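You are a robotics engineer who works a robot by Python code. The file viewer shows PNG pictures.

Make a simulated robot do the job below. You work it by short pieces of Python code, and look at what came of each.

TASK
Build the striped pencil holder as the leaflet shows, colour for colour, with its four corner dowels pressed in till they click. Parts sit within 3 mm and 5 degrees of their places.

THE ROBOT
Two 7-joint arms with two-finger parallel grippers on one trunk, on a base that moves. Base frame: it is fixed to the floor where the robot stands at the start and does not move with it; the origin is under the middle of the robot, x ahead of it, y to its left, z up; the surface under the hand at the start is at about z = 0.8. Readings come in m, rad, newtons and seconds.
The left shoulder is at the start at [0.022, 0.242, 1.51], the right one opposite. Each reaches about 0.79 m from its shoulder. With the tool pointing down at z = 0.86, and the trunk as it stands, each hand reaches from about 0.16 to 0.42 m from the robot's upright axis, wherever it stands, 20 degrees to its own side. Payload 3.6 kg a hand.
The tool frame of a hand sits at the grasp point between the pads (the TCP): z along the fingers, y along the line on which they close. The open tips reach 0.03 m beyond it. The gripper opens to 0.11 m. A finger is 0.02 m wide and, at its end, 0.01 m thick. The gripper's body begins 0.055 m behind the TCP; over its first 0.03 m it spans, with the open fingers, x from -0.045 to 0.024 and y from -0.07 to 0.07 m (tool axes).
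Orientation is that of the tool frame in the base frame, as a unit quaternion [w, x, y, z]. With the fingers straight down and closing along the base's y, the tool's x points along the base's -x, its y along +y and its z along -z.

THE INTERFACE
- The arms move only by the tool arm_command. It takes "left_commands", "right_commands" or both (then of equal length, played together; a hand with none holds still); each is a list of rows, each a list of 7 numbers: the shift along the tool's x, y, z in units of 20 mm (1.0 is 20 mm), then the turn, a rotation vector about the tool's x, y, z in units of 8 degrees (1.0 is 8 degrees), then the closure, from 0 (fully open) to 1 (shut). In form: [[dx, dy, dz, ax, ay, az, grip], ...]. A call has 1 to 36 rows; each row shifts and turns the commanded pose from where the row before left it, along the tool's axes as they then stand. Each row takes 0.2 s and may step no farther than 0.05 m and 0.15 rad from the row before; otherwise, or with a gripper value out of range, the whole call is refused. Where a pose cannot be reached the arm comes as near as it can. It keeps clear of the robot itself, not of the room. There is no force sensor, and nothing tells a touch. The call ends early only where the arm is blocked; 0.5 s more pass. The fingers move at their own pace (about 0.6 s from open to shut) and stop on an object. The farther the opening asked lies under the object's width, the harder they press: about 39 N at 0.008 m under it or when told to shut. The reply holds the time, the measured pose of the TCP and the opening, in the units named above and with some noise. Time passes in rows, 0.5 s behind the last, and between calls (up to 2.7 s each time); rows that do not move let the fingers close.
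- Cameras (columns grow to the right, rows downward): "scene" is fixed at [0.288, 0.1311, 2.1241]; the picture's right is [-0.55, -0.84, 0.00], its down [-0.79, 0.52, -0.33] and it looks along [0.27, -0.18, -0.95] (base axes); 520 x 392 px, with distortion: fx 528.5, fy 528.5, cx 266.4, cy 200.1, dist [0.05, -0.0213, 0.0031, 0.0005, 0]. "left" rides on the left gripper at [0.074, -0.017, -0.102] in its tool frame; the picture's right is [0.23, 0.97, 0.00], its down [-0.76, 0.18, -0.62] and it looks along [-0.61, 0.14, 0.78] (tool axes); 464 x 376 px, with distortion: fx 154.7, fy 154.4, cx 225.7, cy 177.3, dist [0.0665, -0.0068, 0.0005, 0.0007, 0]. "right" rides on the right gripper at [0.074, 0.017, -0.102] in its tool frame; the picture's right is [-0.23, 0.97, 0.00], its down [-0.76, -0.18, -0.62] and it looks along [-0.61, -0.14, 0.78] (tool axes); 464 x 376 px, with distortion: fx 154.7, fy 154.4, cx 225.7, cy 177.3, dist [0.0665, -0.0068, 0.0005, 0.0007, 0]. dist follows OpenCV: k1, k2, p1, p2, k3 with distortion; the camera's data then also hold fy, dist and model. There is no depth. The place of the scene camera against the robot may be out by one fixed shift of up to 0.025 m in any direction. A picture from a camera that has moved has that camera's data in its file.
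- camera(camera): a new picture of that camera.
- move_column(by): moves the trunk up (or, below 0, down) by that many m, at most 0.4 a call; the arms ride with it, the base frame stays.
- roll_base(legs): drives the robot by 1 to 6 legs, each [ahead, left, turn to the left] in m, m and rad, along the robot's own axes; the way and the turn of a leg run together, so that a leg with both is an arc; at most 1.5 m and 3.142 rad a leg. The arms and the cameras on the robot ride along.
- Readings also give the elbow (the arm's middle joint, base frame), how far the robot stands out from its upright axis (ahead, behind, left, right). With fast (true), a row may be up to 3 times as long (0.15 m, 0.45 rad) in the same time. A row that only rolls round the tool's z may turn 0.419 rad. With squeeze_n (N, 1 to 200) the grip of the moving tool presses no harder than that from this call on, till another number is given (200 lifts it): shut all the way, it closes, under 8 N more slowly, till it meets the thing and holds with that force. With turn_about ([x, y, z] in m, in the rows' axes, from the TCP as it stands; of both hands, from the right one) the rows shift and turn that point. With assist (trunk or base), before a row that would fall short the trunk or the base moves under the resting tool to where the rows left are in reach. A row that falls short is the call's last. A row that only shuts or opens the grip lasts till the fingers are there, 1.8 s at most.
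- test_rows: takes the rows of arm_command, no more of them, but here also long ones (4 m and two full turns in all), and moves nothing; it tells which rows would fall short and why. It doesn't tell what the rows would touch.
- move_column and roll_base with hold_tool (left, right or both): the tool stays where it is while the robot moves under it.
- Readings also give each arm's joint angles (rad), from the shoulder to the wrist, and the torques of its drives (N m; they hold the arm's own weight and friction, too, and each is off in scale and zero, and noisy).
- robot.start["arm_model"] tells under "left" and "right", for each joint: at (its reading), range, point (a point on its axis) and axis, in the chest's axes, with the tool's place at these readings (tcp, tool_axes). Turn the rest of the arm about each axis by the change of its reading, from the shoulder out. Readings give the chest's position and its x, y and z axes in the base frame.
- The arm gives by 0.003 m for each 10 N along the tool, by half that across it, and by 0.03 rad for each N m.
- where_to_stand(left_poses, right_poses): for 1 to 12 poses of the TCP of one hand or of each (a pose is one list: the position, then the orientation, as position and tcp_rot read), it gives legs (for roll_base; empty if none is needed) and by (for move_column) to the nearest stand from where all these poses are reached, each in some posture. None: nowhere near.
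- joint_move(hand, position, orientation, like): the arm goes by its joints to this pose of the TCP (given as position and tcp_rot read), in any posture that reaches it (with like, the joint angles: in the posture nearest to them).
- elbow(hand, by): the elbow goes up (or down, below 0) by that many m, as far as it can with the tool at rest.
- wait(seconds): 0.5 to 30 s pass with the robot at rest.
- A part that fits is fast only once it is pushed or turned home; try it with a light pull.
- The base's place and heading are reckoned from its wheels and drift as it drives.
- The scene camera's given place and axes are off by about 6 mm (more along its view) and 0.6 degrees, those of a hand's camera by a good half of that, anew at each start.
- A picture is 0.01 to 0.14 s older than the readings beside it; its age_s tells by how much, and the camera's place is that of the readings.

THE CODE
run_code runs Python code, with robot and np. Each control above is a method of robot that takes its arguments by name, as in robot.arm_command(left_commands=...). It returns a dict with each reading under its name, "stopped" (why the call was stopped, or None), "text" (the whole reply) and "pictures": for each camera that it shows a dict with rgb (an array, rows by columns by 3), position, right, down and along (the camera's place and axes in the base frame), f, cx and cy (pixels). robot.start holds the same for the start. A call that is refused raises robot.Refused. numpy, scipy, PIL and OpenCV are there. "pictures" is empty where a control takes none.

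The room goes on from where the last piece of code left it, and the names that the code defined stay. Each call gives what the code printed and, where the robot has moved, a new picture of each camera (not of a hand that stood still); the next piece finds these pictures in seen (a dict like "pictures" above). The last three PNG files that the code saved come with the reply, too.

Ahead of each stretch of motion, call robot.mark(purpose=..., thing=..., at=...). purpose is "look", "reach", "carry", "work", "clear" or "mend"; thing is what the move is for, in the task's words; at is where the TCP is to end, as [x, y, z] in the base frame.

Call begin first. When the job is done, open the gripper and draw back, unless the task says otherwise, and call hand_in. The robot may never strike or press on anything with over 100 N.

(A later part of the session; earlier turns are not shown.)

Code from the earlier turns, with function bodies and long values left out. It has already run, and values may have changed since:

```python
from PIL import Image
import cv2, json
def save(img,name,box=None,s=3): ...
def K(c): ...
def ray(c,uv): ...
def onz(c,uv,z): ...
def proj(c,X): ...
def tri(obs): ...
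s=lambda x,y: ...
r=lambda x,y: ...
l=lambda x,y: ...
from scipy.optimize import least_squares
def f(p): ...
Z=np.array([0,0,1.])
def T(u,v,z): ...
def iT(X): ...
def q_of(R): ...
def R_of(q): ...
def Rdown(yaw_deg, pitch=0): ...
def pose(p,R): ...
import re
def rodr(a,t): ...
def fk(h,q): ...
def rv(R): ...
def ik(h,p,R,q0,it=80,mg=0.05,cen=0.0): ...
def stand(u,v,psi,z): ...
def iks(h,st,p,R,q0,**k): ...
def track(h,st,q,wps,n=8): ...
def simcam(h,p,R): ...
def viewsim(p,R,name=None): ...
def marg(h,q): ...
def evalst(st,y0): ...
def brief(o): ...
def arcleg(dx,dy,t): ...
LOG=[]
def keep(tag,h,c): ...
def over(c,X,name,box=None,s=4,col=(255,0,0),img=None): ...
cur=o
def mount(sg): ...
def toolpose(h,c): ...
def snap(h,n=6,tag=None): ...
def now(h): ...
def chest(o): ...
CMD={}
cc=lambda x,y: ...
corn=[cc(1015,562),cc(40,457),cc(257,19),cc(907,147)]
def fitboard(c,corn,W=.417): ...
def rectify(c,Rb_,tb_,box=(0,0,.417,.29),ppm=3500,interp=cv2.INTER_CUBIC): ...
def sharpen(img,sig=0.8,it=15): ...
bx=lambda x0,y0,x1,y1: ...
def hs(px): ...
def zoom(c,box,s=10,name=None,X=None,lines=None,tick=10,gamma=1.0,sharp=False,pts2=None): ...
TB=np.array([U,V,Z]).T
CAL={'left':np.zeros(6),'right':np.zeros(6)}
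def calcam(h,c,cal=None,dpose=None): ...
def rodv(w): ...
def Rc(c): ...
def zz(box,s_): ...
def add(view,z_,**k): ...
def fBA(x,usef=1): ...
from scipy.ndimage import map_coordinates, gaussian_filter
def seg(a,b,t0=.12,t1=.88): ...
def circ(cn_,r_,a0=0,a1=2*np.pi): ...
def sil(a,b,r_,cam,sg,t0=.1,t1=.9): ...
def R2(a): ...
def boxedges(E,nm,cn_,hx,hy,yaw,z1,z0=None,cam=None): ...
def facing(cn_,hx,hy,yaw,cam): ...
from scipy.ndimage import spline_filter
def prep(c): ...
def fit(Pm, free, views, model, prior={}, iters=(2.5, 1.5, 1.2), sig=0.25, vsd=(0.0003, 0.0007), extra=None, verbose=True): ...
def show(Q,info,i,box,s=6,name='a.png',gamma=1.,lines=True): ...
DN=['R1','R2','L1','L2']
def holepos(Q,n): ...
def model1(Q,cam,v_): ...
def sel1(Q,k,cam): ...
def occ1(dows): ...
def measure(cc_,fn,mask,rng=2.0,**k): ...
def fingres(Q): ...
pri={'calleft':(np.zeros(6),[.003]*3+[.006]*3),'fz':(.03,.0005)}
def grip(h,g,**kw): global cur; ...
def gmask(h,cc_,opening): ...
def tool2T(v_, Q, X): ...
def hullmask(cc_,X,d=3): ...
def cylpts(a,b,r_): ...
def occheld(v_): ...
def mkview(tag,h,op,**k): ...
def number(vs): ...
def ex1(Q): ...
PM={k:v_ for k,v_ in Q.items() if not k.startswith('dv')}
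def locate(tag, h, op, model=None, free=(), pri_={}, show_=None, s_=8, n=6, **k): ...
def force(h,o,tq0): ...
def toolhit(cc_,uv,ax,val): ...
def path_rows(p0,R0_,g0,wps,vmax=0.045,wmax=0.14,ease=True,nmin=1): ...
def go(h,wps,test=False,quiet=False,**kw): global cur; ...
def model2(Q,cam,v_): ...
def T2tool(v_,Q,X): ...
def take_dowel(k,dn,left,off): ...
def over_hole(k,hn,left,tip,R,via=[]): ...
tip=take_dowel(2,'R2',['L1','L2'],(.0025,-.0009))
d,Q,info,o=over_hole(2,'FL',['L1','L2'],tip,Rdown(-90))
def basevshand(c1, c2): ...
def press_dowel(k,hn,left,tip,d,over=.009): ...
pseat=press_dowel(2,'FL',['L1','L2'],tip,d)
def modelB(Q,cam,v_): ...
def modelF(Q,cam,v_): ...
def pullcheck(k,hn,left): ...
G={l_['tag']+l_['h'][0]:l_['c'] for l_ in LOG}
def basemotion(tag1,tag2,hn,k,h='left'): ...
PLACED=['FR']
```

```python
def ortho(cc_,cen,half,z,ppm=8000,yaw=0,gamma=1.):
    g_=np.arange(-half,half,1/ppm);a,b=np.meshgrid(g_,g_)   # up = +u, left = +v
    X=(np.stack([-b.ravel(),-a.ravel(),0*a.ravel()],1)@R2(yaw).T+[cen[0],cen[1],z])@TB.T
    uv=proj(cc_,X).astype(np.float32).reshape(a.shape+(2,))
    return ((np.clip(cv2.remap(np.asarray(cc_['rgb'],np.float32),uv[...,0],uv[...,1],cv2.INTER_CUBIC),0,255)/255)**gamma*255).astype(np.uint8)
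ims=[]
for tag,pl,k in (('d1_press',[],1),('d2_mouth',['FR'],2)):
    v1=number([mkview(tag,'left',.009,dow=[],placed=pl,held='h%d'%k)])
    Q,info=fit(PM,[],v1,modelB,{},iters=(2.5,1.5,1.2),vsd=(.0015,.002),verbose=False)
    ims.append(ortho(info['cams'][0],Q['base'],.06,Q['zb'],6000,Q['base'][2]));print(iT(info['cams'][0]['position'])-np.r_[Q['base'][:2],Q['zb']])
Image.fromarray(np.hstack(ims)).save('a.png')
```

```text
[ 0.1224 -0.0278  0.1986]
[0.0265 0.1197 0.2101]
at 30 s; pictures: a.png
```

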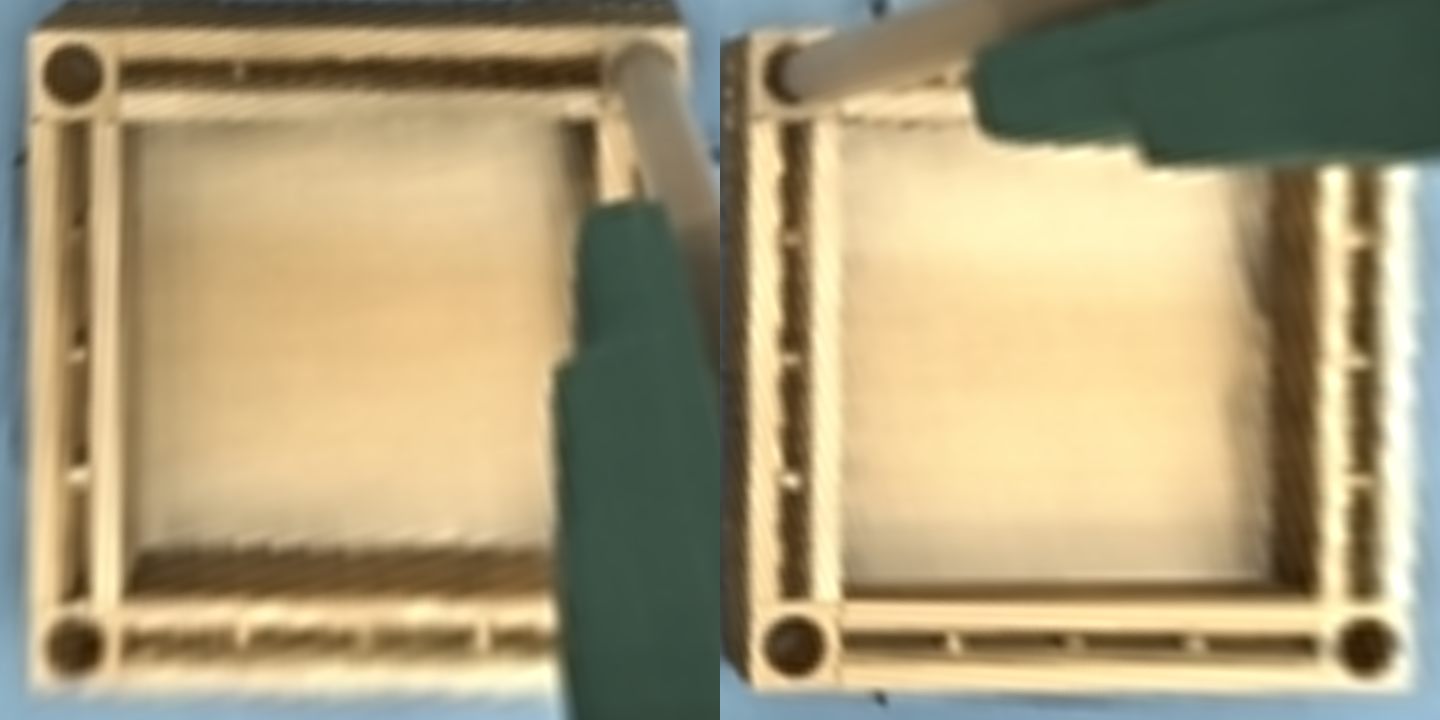

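```python
def model3(Q,cam,v_):
    E=model2(Q,cam,v_)
    if v_.get('nobase'): E={k:f for k,f in E.items() if not re.match('base|hole|pd|psh',k)}
    return {k:f for k,f in E.items() if not k.startswith('!held')}
PMb=dict(PM);PMb['base']=np.array([.56775,-.01709,-.0158])
VW=number([mkview('d1_pre','left',.031),mkview('d1_hover','left',.11),mkview('stand1','left',.11),mkview('d1_over','left',.009,dow=['R2','L1','L2'],held='h1'),mkview('d1_mouth','left',.009,dow=['R2','L1','L2'],held='h1'),
  mkview('d2_pre','left',.031,dow=['R2','L1','L2'],nobase=1),mkview('d2_mouth','left',.009,dow=['L1','L2'],held='h2',nobase=1),mkview('d2_pull','left',.009,dow=['L1','L2'],held='h2',nobase=1)])
fr=['calleft','base','ba','zb','hp','hr','sh','ty','zs','zm','rd','zsh','stR1','stR2','stL1','stL2','topR1','topR2','topL1','topL2','rkR','rkL','rkh','zr','fw','fz']
Q,info=fit(PMb,fr,VW,model3,pri,iters=(2.5,1.5,1.2),extra=fingres,vsd=(.0007,.0015))
bkeep=PM['base']+Q['base']-PMb['base'];PM.update({k:Q[k] for k in fr});PM['base']=bkeep;CAL['left']=Q['calleft'].copy()
def next_dowel(k,pseat,dn,left,R1,press=.010):
    p,R,g=CMD['left']
    o=go('left',[(pseat-Z*press,R,1,.005),(pseat,R,1,.01)])
    robot.mark(purpose='clear',thing=['','first','second','third','fourth'][k-1]+' corner dowel',at=[float(x) for x in pseat+Z*.058])
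    o=grip('left',.72)
    t2=PM['st'+dn]*.3+PM['top'+dn]*.7
    wp=[(pseat+Z*.04,R,.72,.025),(pseat+Z*.062,R,.72,.025),(T(t2[0],t2[1],.975),R1,.72),(T(t2[0],t2[1],.9115),R1,.72,.022)]
    robot.mark(purpose='reach',thing=['','first','second','third','fourth'][k]+' corner dowel',at=[float(x) for x in wp[-1][0]])
    o=go('left',wp)
    Q,info,v_=locate('d%d_pre'%k,'left',.031,dow=left,placed=list(PLACED),free=['base','zsh2']+['lean'+n for n in PLACED],pri_={'lean'+n:(np.zeros(2),.002) for n in PLACED})
    off=t2-tool2T(v_,Q,[0,0,.02])[:2];print('off',off*1000);show(Q,info,0,(0,0,400,220),3.5,'a.png');return off
PLACED=['FR','FL']
off=next_dowel(3,pseat,'L1',['L1','L2'],Rdown(-90))
```

```text
calleft  [ 1.8  -4.62 -2.21 -2.78 -7.79 -0.79] +- [0.26 0.26 0.62 0.77 0.88 1.7 ]
base     [567.91 -16.45 -17.47] +- [0.37 0.33 2.12]
ba       55.4 +- 0.13
zb       824.24 +- 0.75
hp       47.83 +- 0.11
hr       5.0 +- 0.06
sh       12.95 +- 0.03
ty       -20.29 +- 1.84
zs       824.1 +- 0.73
zm       806.82 +- 0.75
rd       4.82 +- 0.03
zsh      912.06 +- 0.69
stR1     [ 680.44 -123.2 ] +- [0.3  0.32]
stR2     [ 750.37 -124.5 ] +- [0.34 0.37]
stL1     [684.22  85.97] +- [0.43 0.41]
stL2     [754.23  84.91] +- [0.48 0.46]
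topR1    [ 680.4  -123.37] +- [0.33 0.33]
topR2    [ 750.28 -125.13] +- [0.34 0.38]
topL1    [684.09  85.84] +- [0.44 0.41]
topL2    [754.05  84.65] +- [0.56 0.46]
rkR      [ 639.94 -217.39] +- [0.35 0.38]
rkL      [648.4  181.26] +- [0.62 0.56]
rkh      [145.55  14.95] +- [0.24 0.06]
zr       832.21 +- 0.73
fw       8.97 +- 0.19
fz       30.06 +- 0.49
dv0      [-0.01  0.64 -0.    0.77 -0.51  0.52] +- [0.32 0.31 0.29 0.8  0.98 0.7 ]
dv1      [ 0.83 -0.41  1.49 -0.06  0.52 -1.07] +- [0.33 0.33 0.31 0.88 0.96 0.7 ]
dv2      [-0.47  1.15  0.05  1.54  1.51  0.87] +- [0.61 0.57 0.54 1.15 1.1  1.  ]
dv3      [ 0.27 -0.13 -0.55 -0.34  1.23 -1.14] +- [0.31 0.32 0.28 0.91 1.02 0.72]
dv4      [ 0.43 -0.39 -0.83 -0.69  1.4   0.43] +- [0.3  0.31 0.28 0.89 1.   0.72]
dv5      [ 0.28  0.31 -0.08 -0.24  0.01  0.61] +- [0.35 0.38 0.36 1.26 1.12 1.02]
dv6      [-0.99 -1.13  0.47 -0.43  0.03  0.25] +- [0.37 0.39 0.37 1.19 1.14 1.18]
dv7      [-0.34 -0.05 -0.56  0.98 -0.3   0.21] +- [0.37 0.39 0.36 1.22 1.12 1.18]
n [422, 518, 271, 433, 434, 228, 209, 225] med|r| [0.1, 0.12, 0.08, 0.07, 0.07, 0.11, 0.12, 0.15]
left rows 4 t 31.3 stop None [] at [0.6166 0.0304 0.9167] err [ 0.7 -0.4 -0.1] deg [ 0.29  0.1  -0.21] open 0.0087 q [-0.45  0.13  0.48  1.64  0.78 -1.53 -0.5 ]
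grip 0.72 open 0.0306 stopped None t 31.8
left rows 9 t 34.8 stop None [] at [0.6858 0.0846 0.912 ] err [ 1.6 -1.3  0.5] deg [ 0.03 -0.2  -0.1 ] open 0.0306 q [-0.42  0.27  0.61  1.41  0.89 -1.45 -0.71]
d3_pre dv mm [-2.47  0.66  0.77] mrad [ 1.1 -3.7 -0.5] n 340 med 0.11 {'base': array([566.6 , -16.14, -13.84]), 'zsh2': np.float64(918.25), 'leanFR': array([0., 0.]), 'leanFL': array([ 0.03, -0.41])}
off [0.7001 0.6236]
at 35 s; pictures: scene, left, a.png
```

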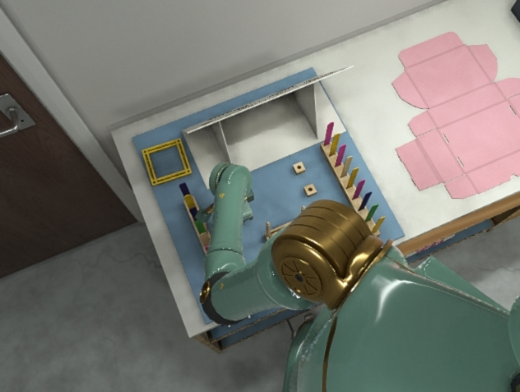

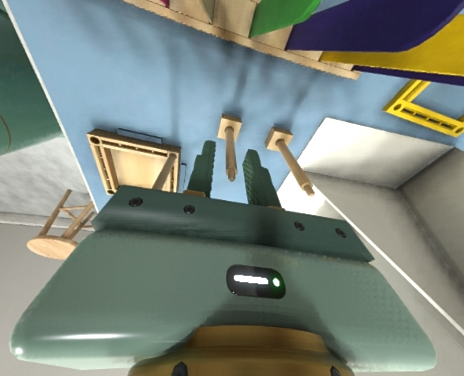

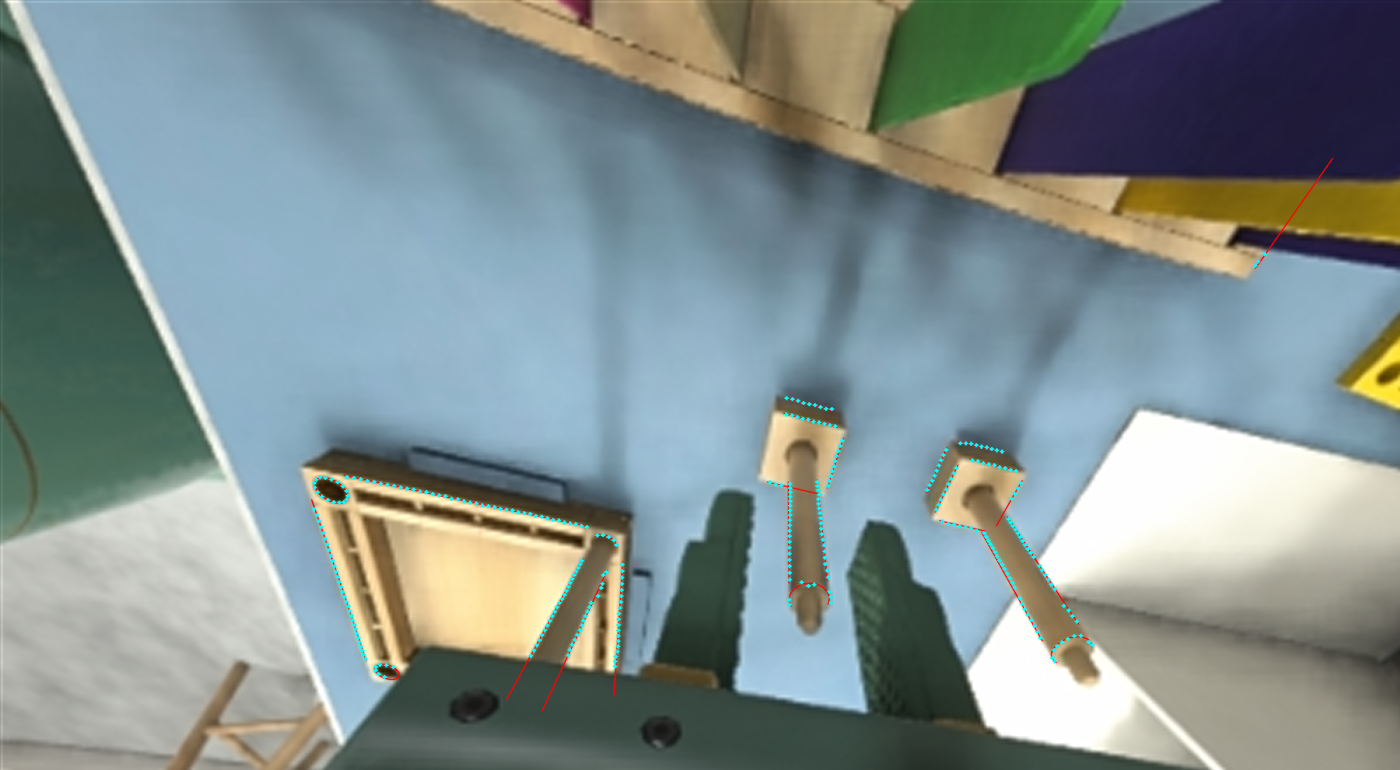

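```python
tip=take_dowel(3,'L1',['L2'],off)
p,R,g=CMD['left']
print(go('left',[(p+Z*.034,R,1),(T(.66,-.005,.946),R,1),(T(.518,-.064,.944),R,1),(T(.518,-.064,.905),R,1)],test=True))
d,Q,info,o=over_hole(3,'NR',['L2'],tip,Rdown(-90),via=[(T(.66,-.005,.946),R,1,.04)])
show(Q,info,0,(140,0,400,200),5,'a.png');
```

```text
open 0.0088
d3_grip dv mm [-0.09 -0.39 -0.03] mrad [0.9 1.1 2.3] n 312 med 0.11 {}
tip in tool [  0.0659  -0.5778 105.4416]
(9, 'every row is in reach')
left rows 12 t 38.4 stop None [] at [ 0.519  -0.0645  0.9325] err [ 0.6 -0.9 -0.1] deg [ 0.11 -0.25 -0.07] open 0.0087 q [-0.43 -0.06  0.24  1.81  0.54 -1.64 -0.22]
d3_mouth dv mm [-0.45 -0.6   0.05] mrad [-1.8 -1.2 -0.1] n 435 med 0.21 {'base': array([566.85, -16.69, -10.9 ])}
hole - tip mm [-0.0458  1.0721 -2.9065]
at 38 s; pictures: scene, left, a.png
```

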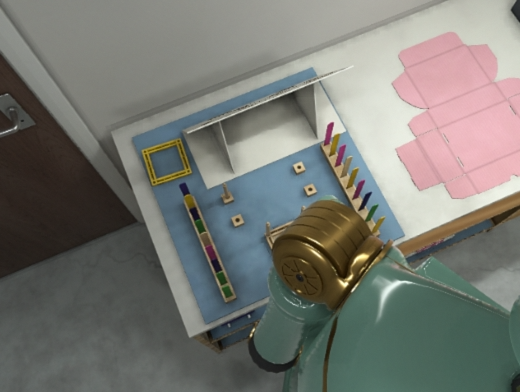

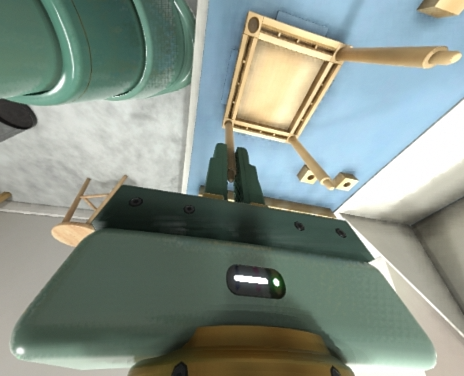

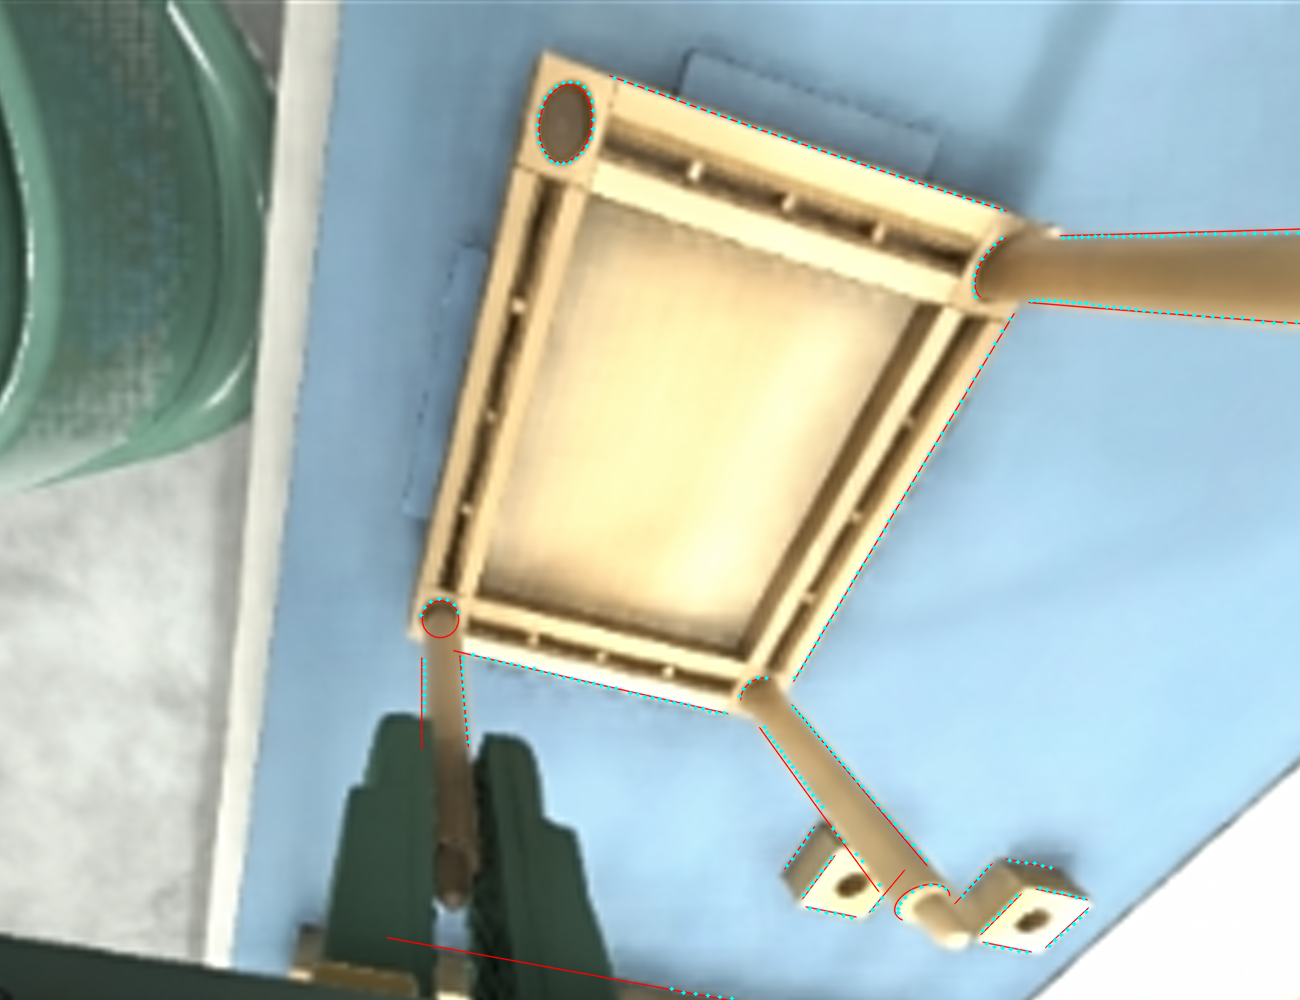

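```python
d[0]-=.0003
def press_dowel(k,hn,left,tip,d,over=.0105):
    p,R,g=CMD['left'];tq=cur['left_joint torques'];p1=p+T(d[0],d[1],0);zseat=d[2]-.0115
    robot.mark(purpose='work',thing=['','first','second','third','fourth'][k]+' corner dowel',at=[float(x) for x in p1+Z*zseat])
    o=go('left',[(p1+Z*(d[2]*.4),R,1),(p1+Z*(d[2]-.004),R,1,.004),(p1+Z*(zseat-over),R,1,.005)]);print('F',force('left',o,tq))
    Q,info,v_=locate('d%d_press'%k,'left',.009,free=['base'],dow=left,placed=list(PLACED),held='h%d'%k)
    dd=holepos(Q,hn)-tool2T(v_,Q,tip);print('hole - tip mm',dd*1000);PM['base']=Q['base']
    if dd[2]<.009: return None
    ex=max(dd[2]-.0120,0)
    o=go('left',[(p1+Z*(zseat-ex),R,1,.006),(p1+Z*(zseat-ex+.003),R,1,.004)]);print('F',force('left',o,tq))
    c2=snap('left',6,'d%d_pull'%k);c1=v_['c'];print('hand rose',(toolpose('left',c2)[0]-toolpose('left',c1)[0])[2]*1000)
    a,b=[np.asarray(x['rgb'],np.float32) for x in (c1,c2)]
    zoom(dict(rgb=np.clip(128+(b-a)*1.5,0,255)),(130,0,430,200),4,'b.png')
    basemotion('d%d_press'%k,'d%d_pull'%k,hn,k)
    return p1+Z*(zseat-ex)
pseat=press_dowel(3,'NR',['L2'],tip,d)
```

```text
left rows 7 t 40.0 stop None [] at [ 0.5173 -0.0645  0.9176] err [-0.8 -1.9  9.9] deg [ 0.08 -0.41 -0.2 ] open 0.009 q [-0.42 -0.04  0.23  1.74  0.52 -1.57 -0.23]
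F [-2.   2.9 30.6]
d3_press dv mm [ 0.67  0.6  -0.89] mrad [-2.   1.3  0.8] n 404 med 0.22 {'base': array([567.08, -16.64, -10.29])}
hole - tip mm [ 0.7948 -0.0597 12.9443]
left rows 3 t 41.1 stop None [] at [ 0.517  -0.0631  0.9204] err [-1.1 -0.5  0.1] deg [ 0.02 -0.19 -0.17] open 0.0085 q [-0.43 -0.04  0.23  1.76  0.52 -1.58 -0.23]
F [-0.4  1.3  0.5]
hand rose 2.80469962589891
d3_press -> d3_pull base corner moved against hand mm [ 0.18  0.06 -0.35] tilt deg [-0.64  0.71 -0.09] rms 0.405 1.433
at 41 s; pictures: scene, left, b.png
```

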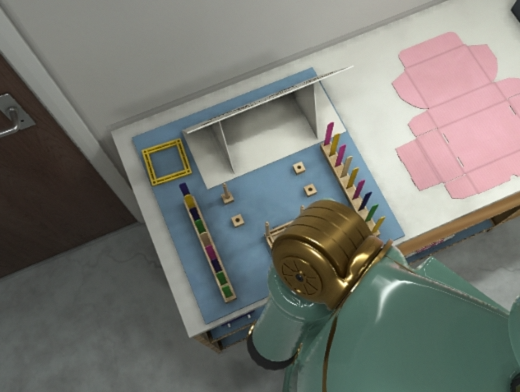

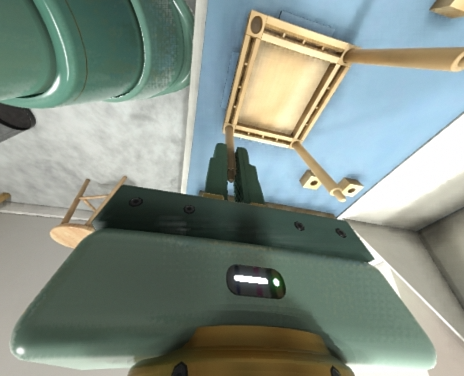

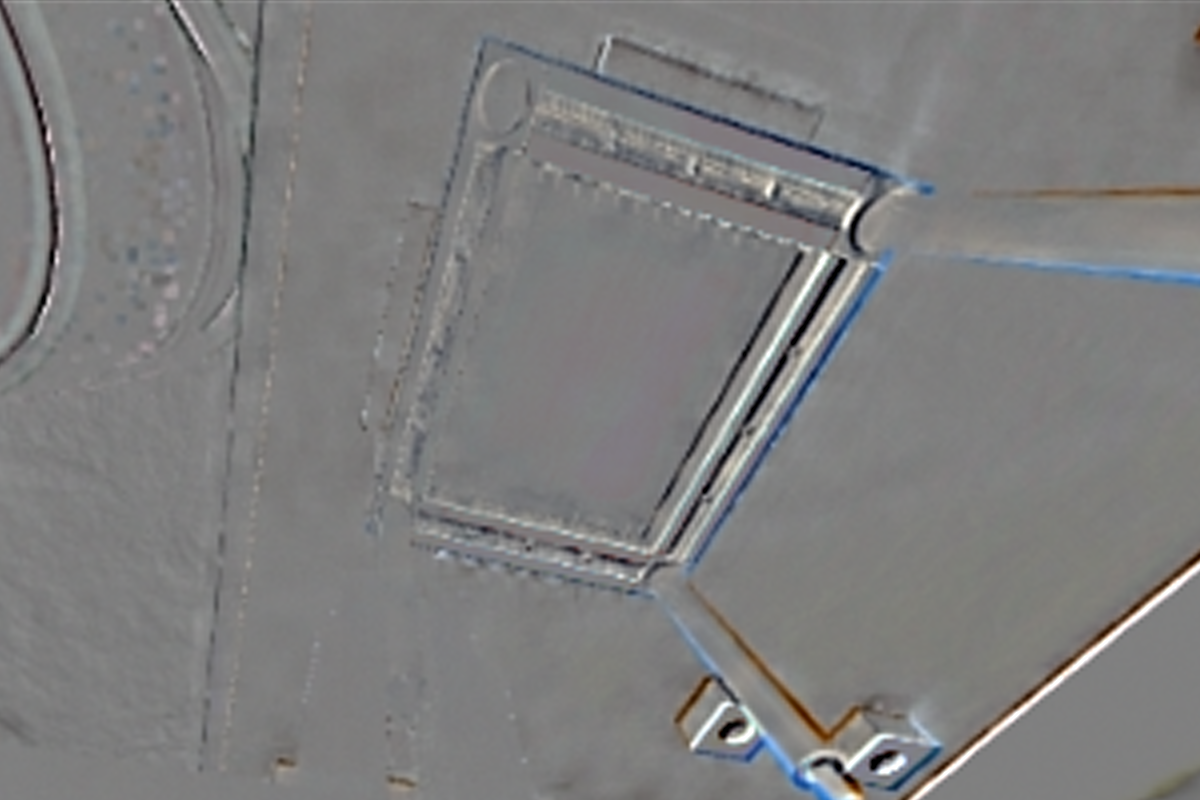

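```python
PM['rc']=np.array(.005);PM['rd']=np.array(.0045)
_m1,_m2=model1,model2
def model1(Q,cam,v_):
    E=_m1(Q,cam,v_)
    for n in v_.get('dow',DN):
        t_=np.r_[Q['top'+n],Q['zsh']];an=np.arctan2(t_[1]-cam[1],t_[0]-cam[0]);E['sh'+n]=circ(t_,Q['rc'],an+1.2,an+2*np.pi-1.2)
    return E
def model2(Q,cam,v_):
    E=_m2(Q,cam,v_)
    for n in v_.get('placed',[]):
        t_=np.r_[holepos(Q,n)[:2]+Q['lean'+n],Q['zsh2']];an=np.arctan2(t_[1]-cam[1],t_[0]-cam[0]);E['psh'+n]=circ(t_,Q['rc'],an+1.2,an+2*np.pi-1.2)
    return E
def next_dowel(k,pseat,dn,left,R1,via=[]):
    p,R,g=CMD['left']
    robot.mark(purpose='clear',thing=['','first','second','third','fourth'][k-1]+' corner dowel',at=[float(x) for x in pseat+Z*.058])
    o=go('left',[(pseat-Z*.001,R,1,.004),(pseat-Z*.001,R,1),(pseat-Z*.001,R,.72)])
    t2=PM['st'+dn]*.3+PM['top'+dn]*.7
    wp=[(pseat+Z*.04,R,.72,.025),(pseat+Z*.062,R,.72,.025)]+via+[(T(t2[0],t2[1],.975),R1,.72),(T(t2[0],t2[1],.9115),R1,.72,.022)]
    robot.mark(purpose='reach',thing=['','first','second','third','fourth'][k]+' corner dowel',at=[float(x) for x in wp[-1][0]])
    o=go('left',wp)
    Q,info,v_=locate('d%d_pre'%k,'left',.031,dow=left,placed=list(PLACED),free=['base'])
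    off=t2-tool2T(v_,Q,[0,0,.02])[:2];print('off',off*1000);show(Q,info,0,(0,0,464,220),3,'a.png');return off
PLACED=['FR','FL','NR']
off=next_dowel(4,pseat,'L2',['L2'],Rdown(-90))
```

```text
left rows 3 t 42.0 stop None [] at [ 0.5181 -0.0645  0.9167] err [ 0.1 -1.9  0.4] deg [ 0.09 -0.18  0.1 ] open 0.0306 q [-0.42 -0.04  0.23  1.75  0.52 -1.57 -0.22]
left rows 14 t 45.4 stop None [] at [0.7528 0.0834 0.9113] err [-1.3 -1.3 -0.2] deg [ 0.1  -0.24  0.07] open 0.0306 q [-0.27  0.46  0.55  1.13  0.97 -1.4  -0.78]
d4_pre dv mm [-0.03  0.66  1.35] mrad [ 1.2 -1.7  0.8] n 454 med 0.13 {'base': array([567.08, -15.62, -17.88])}
off [1.2472 0.5578]
at 45 s; pictures: scene, left, a.png
```

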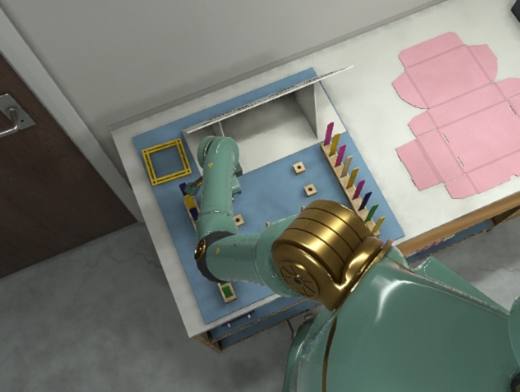

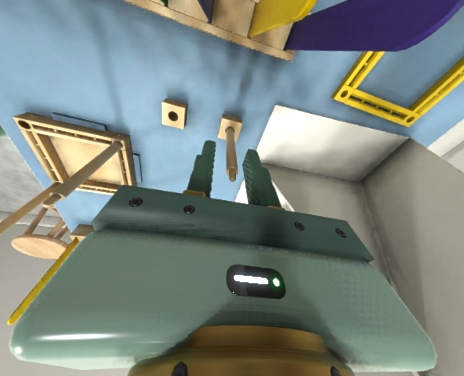

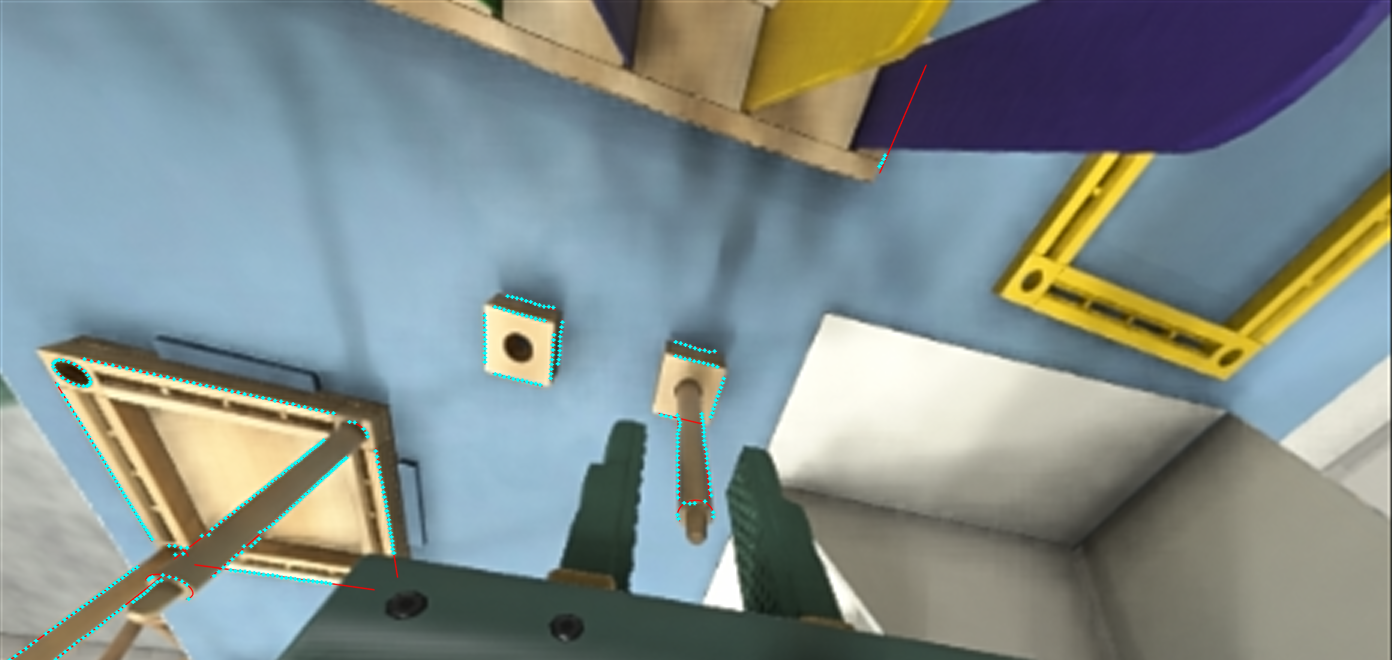

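```python
tip=take_dowel(4,'L2',[],off)
p,R,g=CMD['left']
print(go('left',[(p+Z*.034,R,1),(T(.615,.074,.946),R,1),(T(.52,.032,.944),R,1),(T(.52,.032,.905),R,1)],test=True))
d,Q,info,o=over_hole(4,'NL',[],tip,Rdown(-90),via=[(T(.615,.074,.946),R,1,.045)])
show(Q,info,0,(190,70,390,230),6,'a.png');
```

```text
open 0.0091
d4_grip dv mm [-0.4   1.18  0.44] mrad [-0.4 -1.3  4.4] n 418 med 0.13 {}
tip in tool [ -0.8766  -0.3326 106.4107]
(9, 'every row is in reach')
left rows 12 t 49.0 stop None [] at [0.5203 0.0305 0.9343] err [ 0.3 -2.   0.6] deg [ 0.15 -0.28  0.13] open 0.0087 q [-0.64 -0.05  0.38  1.88  0.63 -1.5  -0.4 ]
d4_mouth dv mm [ 0.66  0.37 -1.07] mrad [-2.7  2.2  0.4] n 309 med 0.11 {'base': array([567.52, -15.95,  -8.97])}
hole - tip mm [-0.8394  2.2966 -2.5777]
at 49 s; pictures: scene, left, a.png
```

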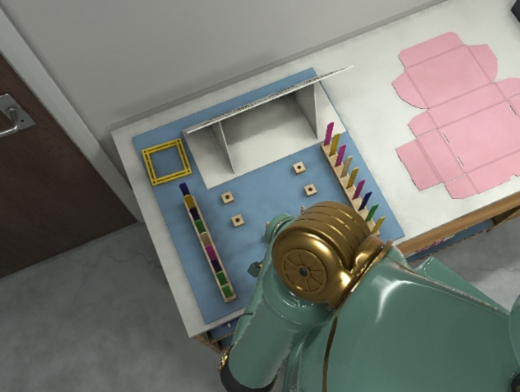

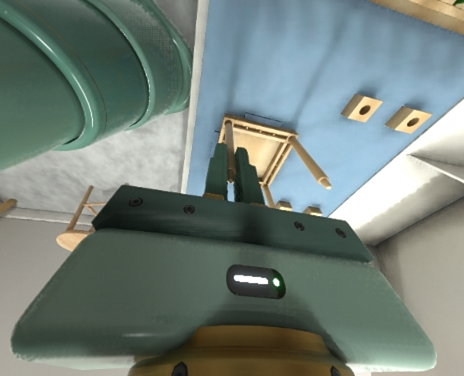

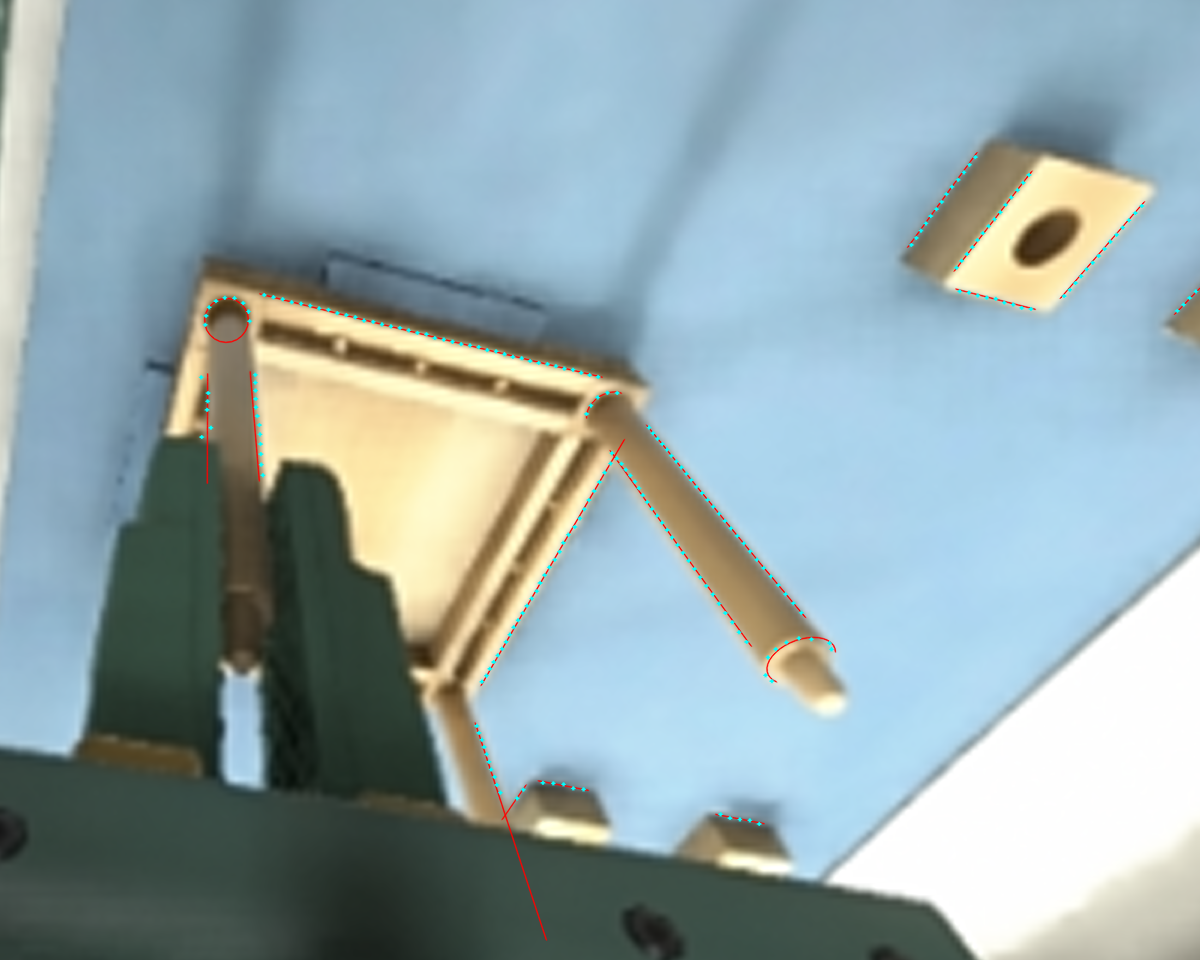

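```python
d[0]-=.0002
pseat=press_dowel(4,'NL',[],tip,d)
```

```text
left rows 7 t 50.7 stop None [] at [0.5188 0.0336 0.9175] err [-0.2 -1.2  8.4] deg [ 0.01 -0.34 -0.07] open 0.0087 q [-0.63 -0.05  0.38  1.82  0.6  -1.43 -0.44]
F [-3.3  0.8 29.4]
d4_press dv mm [ 0.92 -0.26 -0.83] mrad [-2.1 -0.2  1.7] n 285 med 0.1 {'base': array([566.98, -15.7 , -12.33])}
hole - tip mm [-0.3412  0.4163 13.9875]
left rows 3 t 51.6 stop None [] at [0.5205 0.0335 0.9209] err [ 1.5 -1.4  0.3] deg [ 0.1  -0.28  0.01] open 0.0087 q [-0.64 -0.05  0.38  1.84  0.61 -1.45 -0.43]
F [-0.9  0.   1.5]
hand rose 3.359620047237555
d4_press -> d4_pull base corner moved against hand mm [ 0.17 -0.01 -0.26] tilt deg [ 0.41  0.82 -0.21] rms 0.383 1.656
at 52 s; pictures: scene, left, b.png
```

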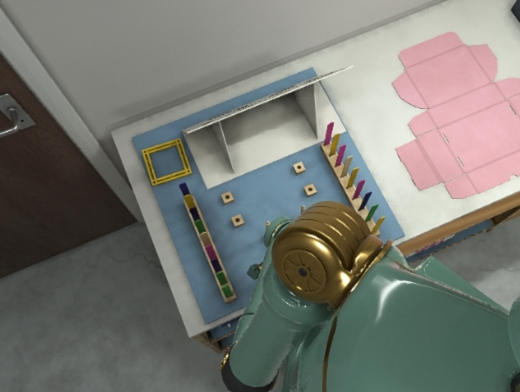

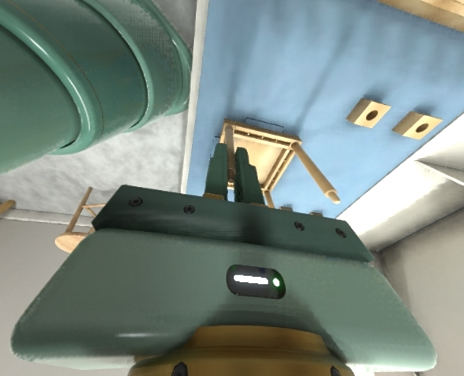

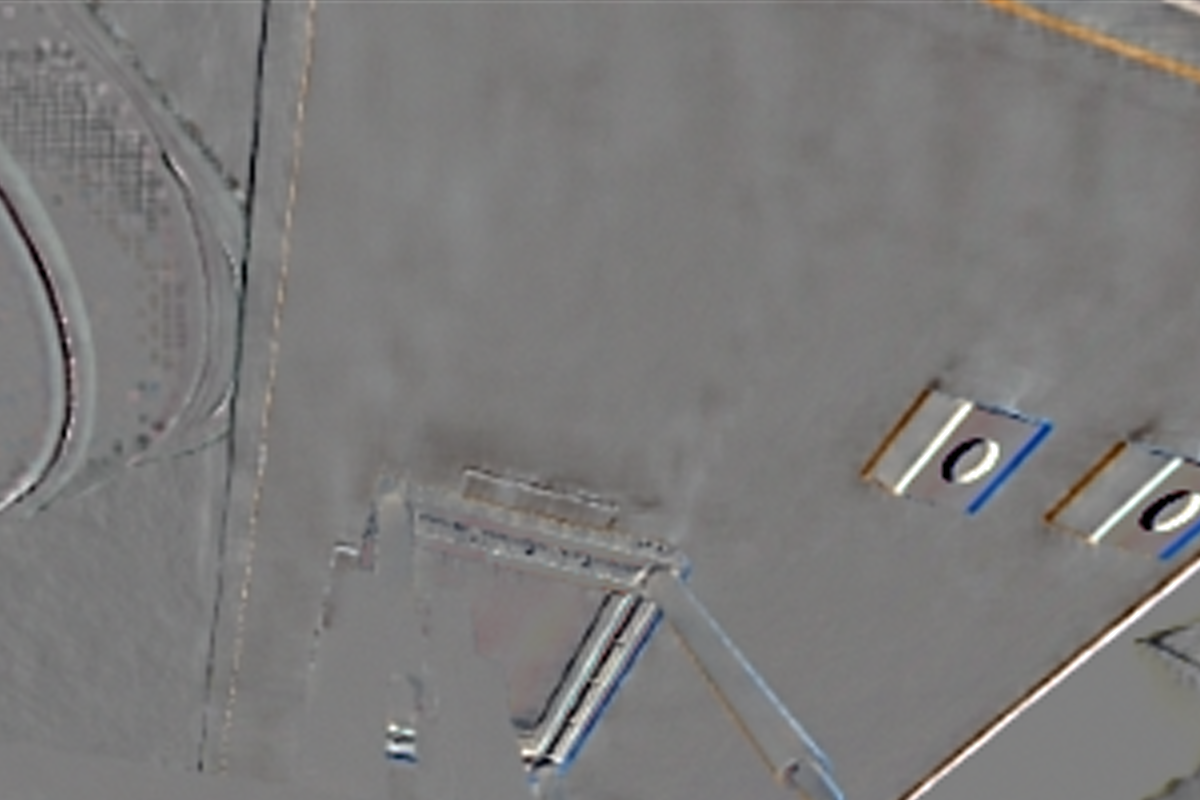

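```python
G={l_['tag']+l_['h'][0]:l_['c'] for l_ in LOG}
zoom(G['d4_prel'],(320,35,464,160),8,'a.png');zoom(G['look1l'],(40,0,140,90),10,'b.png')
c4=calcam('left',G['d4_prel']);cl=calcam('left',G['look1l']);c3=calcam('left',G['d3_prel'])
print(iT(onz(c4,(1032/3,280/3),.812)),iT(onz(c4,(1231/3,355/3),.812)),'sb corner',iT(onz(c4,(826/3,314/3),.809)),iT(onz(c4,(1226/3,411/3),.809)))
print(iT(onz(cl,cc(56,18),.812)),iT(onz(cl,cc(122,214),.812)))
Rb_,tb_,Hb,e=fitboard(cl,corn,.415);print(iT(tb_),iT(tb_+Rb_@[.415,0,0]),iT(tb_+Rb_@[0,Hb,0]),iT(tb_+Rb_@[.415,Hb,0]),e)
print('board top right',iT(tri([(cl,corn[0]),(calcam('left',G['stand1l']),(260+613/4-.5,983/4-.5))])[0]))
```

```text
[0.8725 0.1497 0.812 ] [0.9686 0.1411 0.812 ] sb corner [0.803  0.1224 0.809 ] [0.9934 0.1203 0.809 ]
[0.9776 0.2371 0.812 ] [0.8826 0.2462 0.812 ]
[ 0.842  -0.2939  1.0724] [0.847  0.121  1.0728] [ 0.9906 -0.2955  0.8187] [0.9956 0.1195 0.8192] [ 0.3122  0.7355  0.4022 -0.5432 -0.5974  0.105  -0.5506 -0.2456]
board top right [ 0.841  -0.2978  1.0698]
at 52 s; pictures: a.png, b.png
```

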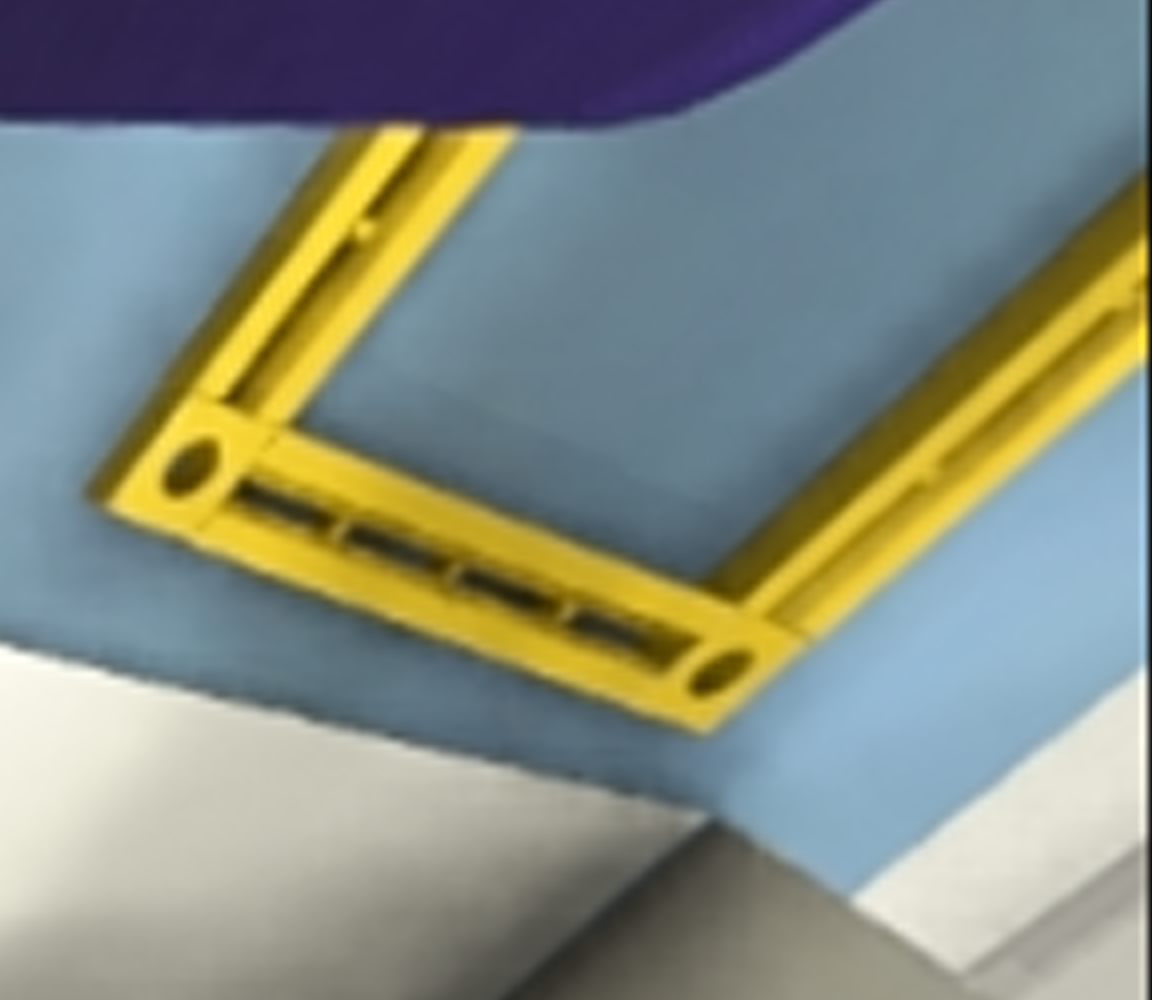

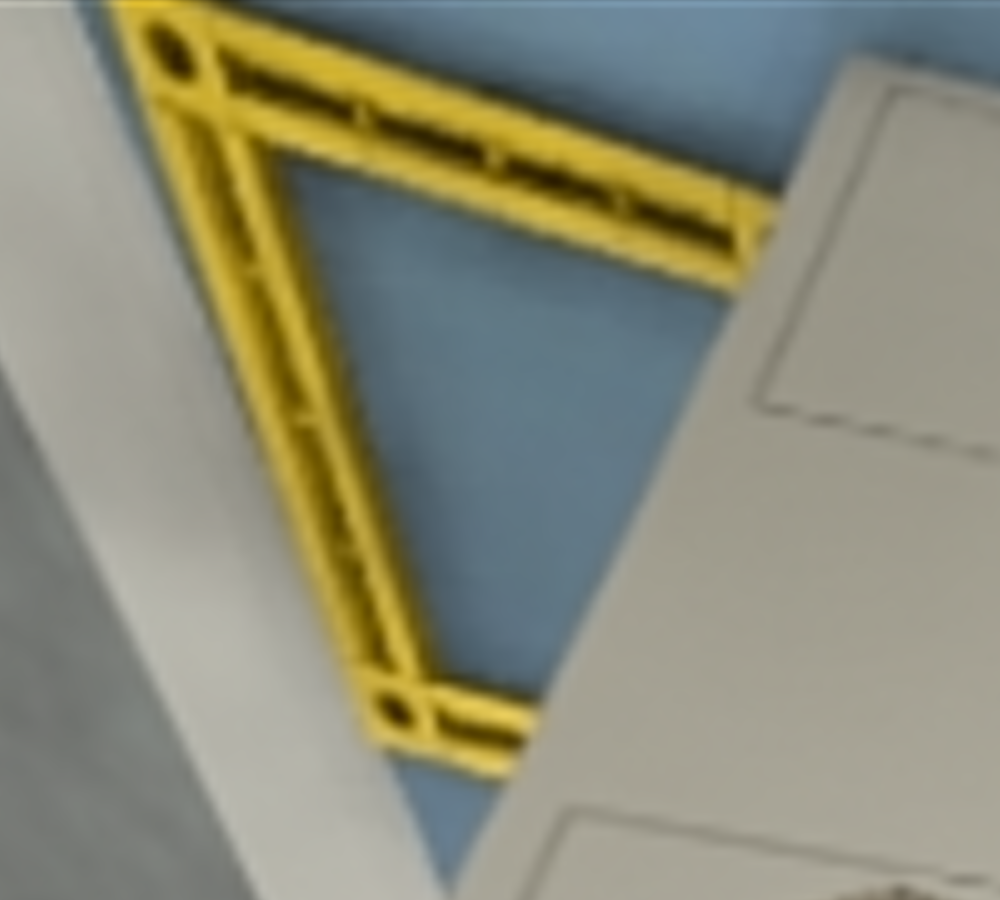

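```python
def trows(h,pts,step=.12):
    p,R,g=CMD[h];rows=path_rows(p,R,g,[(a,b,g) for a,b in pts],vmax=step,wmax=.8,ease=False)
    return len(rows),robot.test_rows(**{h+'_commands':rows})['text']
A=Rdown(-90);B=Rdown(-180);up=(T(.53,.04,.98),A)
tests={
'K8->back':[up,(T(.7,-.15,1.01),A),(T(.775,-.217,1.0),A),(T(.775,-.217,.967),A),(T(.775,-.217,1.0),A),(T(.72,-.12,1.08),A),(T(.615,-.046,1.095),A),(T(.615,-.046,.975),A)],
'P8->front':[up,(T(.7,.15,1.01),A),(T(.783,.18,1.0),A),(T(.783,.18,.967),A),(T(.783,.18,1.0),A),(T(.6,.1,1.08),A),(T(.5,.08,1.095),A),(T(.5,.014,1.095),A),(T(.519,.014,1.095),A),(T(.519,.014,.975),A)],
'G0->left':[up,(T(.513,.184,1.0),A),(T(.513,.184,.967),A),(T(.513,.184,1.0),A),(T(.52,.1,1.08),Rdown(-135)),(T(.537,.032,1.095),B),(T(.537,.032,.975),B)],
'Y0->right':[up,(T(.505,-.215,1.0),A),(T(.505,-.215,.967),A),(T(.505,-.215,1.0),A),(T(.52,-.13,1.08),Rdown(-135)),(T(.537,-.064,1.095),B),(T(.537,-.064,.975),B)],
'over':[up,(T(.567,.05,1.13),A),(T(.567,-.07,1.13),B),(T(.567,-.07,1.13),A),(T(.52,-.016,1.13),A)],
'frame':[up,(T(.7,.15,1.03),A),(T(.877,.21,1.03),A)],
}
for k,pts in tests.items(): print(k,trows('left',pts))
```

```text
K8->back (12, 'every row is in reach')
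P8->front (12, 'every row is in reach')
G0->left (8, 'every row is in reach')
Y0->right (9, 'every row is in reach')
over (8, 'left hand would fall short: row 8 (row 8: joint 4 at its end (1 is at the shoulder); short by 0.017 m and 0.0 rad; the last pose is in reach with the trunk moved by 0.05 m; with assist the robot looks for a place from which the rows are in reach)')
frame (5, 'every row is in reach')
at 52 s; pictures: scene
```

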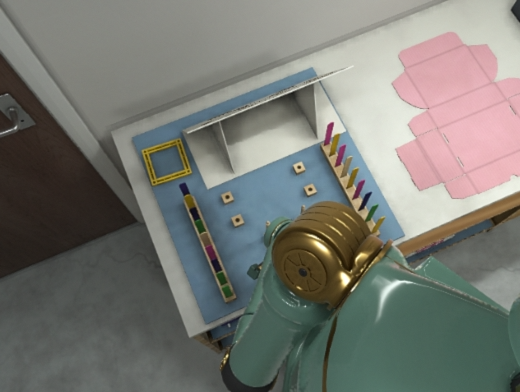

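```python
PLACED=['FR','FL','NR','NL']
p,R,g=CMD['left']
robot.mark(purpose='clear',thing='fourth corner dowel',at=[float(x) for x in pseat+Z*.062])
o=go('left',[(pseat-Z*.001,R,1,.004),(pseat-Z*.001,R,1),(pseat-Z*.001,R,.72)])
RF=Rdown(-95.3)
wp=[(pseat+Z*.04,R,.72,.025),(pseat+Z*.068,R,.72,.03),(T(.70,.18,1.04),Rdown(-93),.68),(T(.878,.211,1.06),RF,.66)]
print(go('left',wp,test=True))
robot.mark(purpose='reach',thing='yellow frame',at=[float(x) for x in T(.878,.21,.838)])
o=go('left',wp)
def armpts(o,h='left'):
    c_,Rb=chest(o);X,Rt,pts,axs=fk(h,np.array(o[h+'_joint angles']));return (pts@Rb.T+c_)@TB,(axs@Rb.T)@TB
pts,axs=armpts(o);print(pts[[1,3,4,5]],axs[5])
c=snap('left',8,'fr_hover');zoom(c,(120,30,340,200),6,'a.png');
```

```text
left rows 3 t 52.5 stop None [] at [0.519  0.0348 0.9169] err [-0.  -0.1  0.3] deg [ 0.14 -0.27  0.17] open 0.0307 q [-0.63 -0.05  0.37  1.82  0.6  -1.43 -0.44]
(14, 'every row is in reach')
left rows 14 t 55.9 stop None [] at [0.8773 0.209  1.0611] err [-0.7 -2.   1.1] deg [-0.1   0.19  0.2 ] open 0.0369 q [-0.38  0.86  0.82  0.89  1.38 -1.67 -1.07]
[[0.3949 0.0559 1.5023]
 [0.5976 0.2122 1.3214]
 [0.6864 0.2271 1.2865]
 [0.8784 0.2109 1.2513]] [-0.4789 -0.7198  0.5025]
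at 56 s; pictures: scene, left, a.png
```

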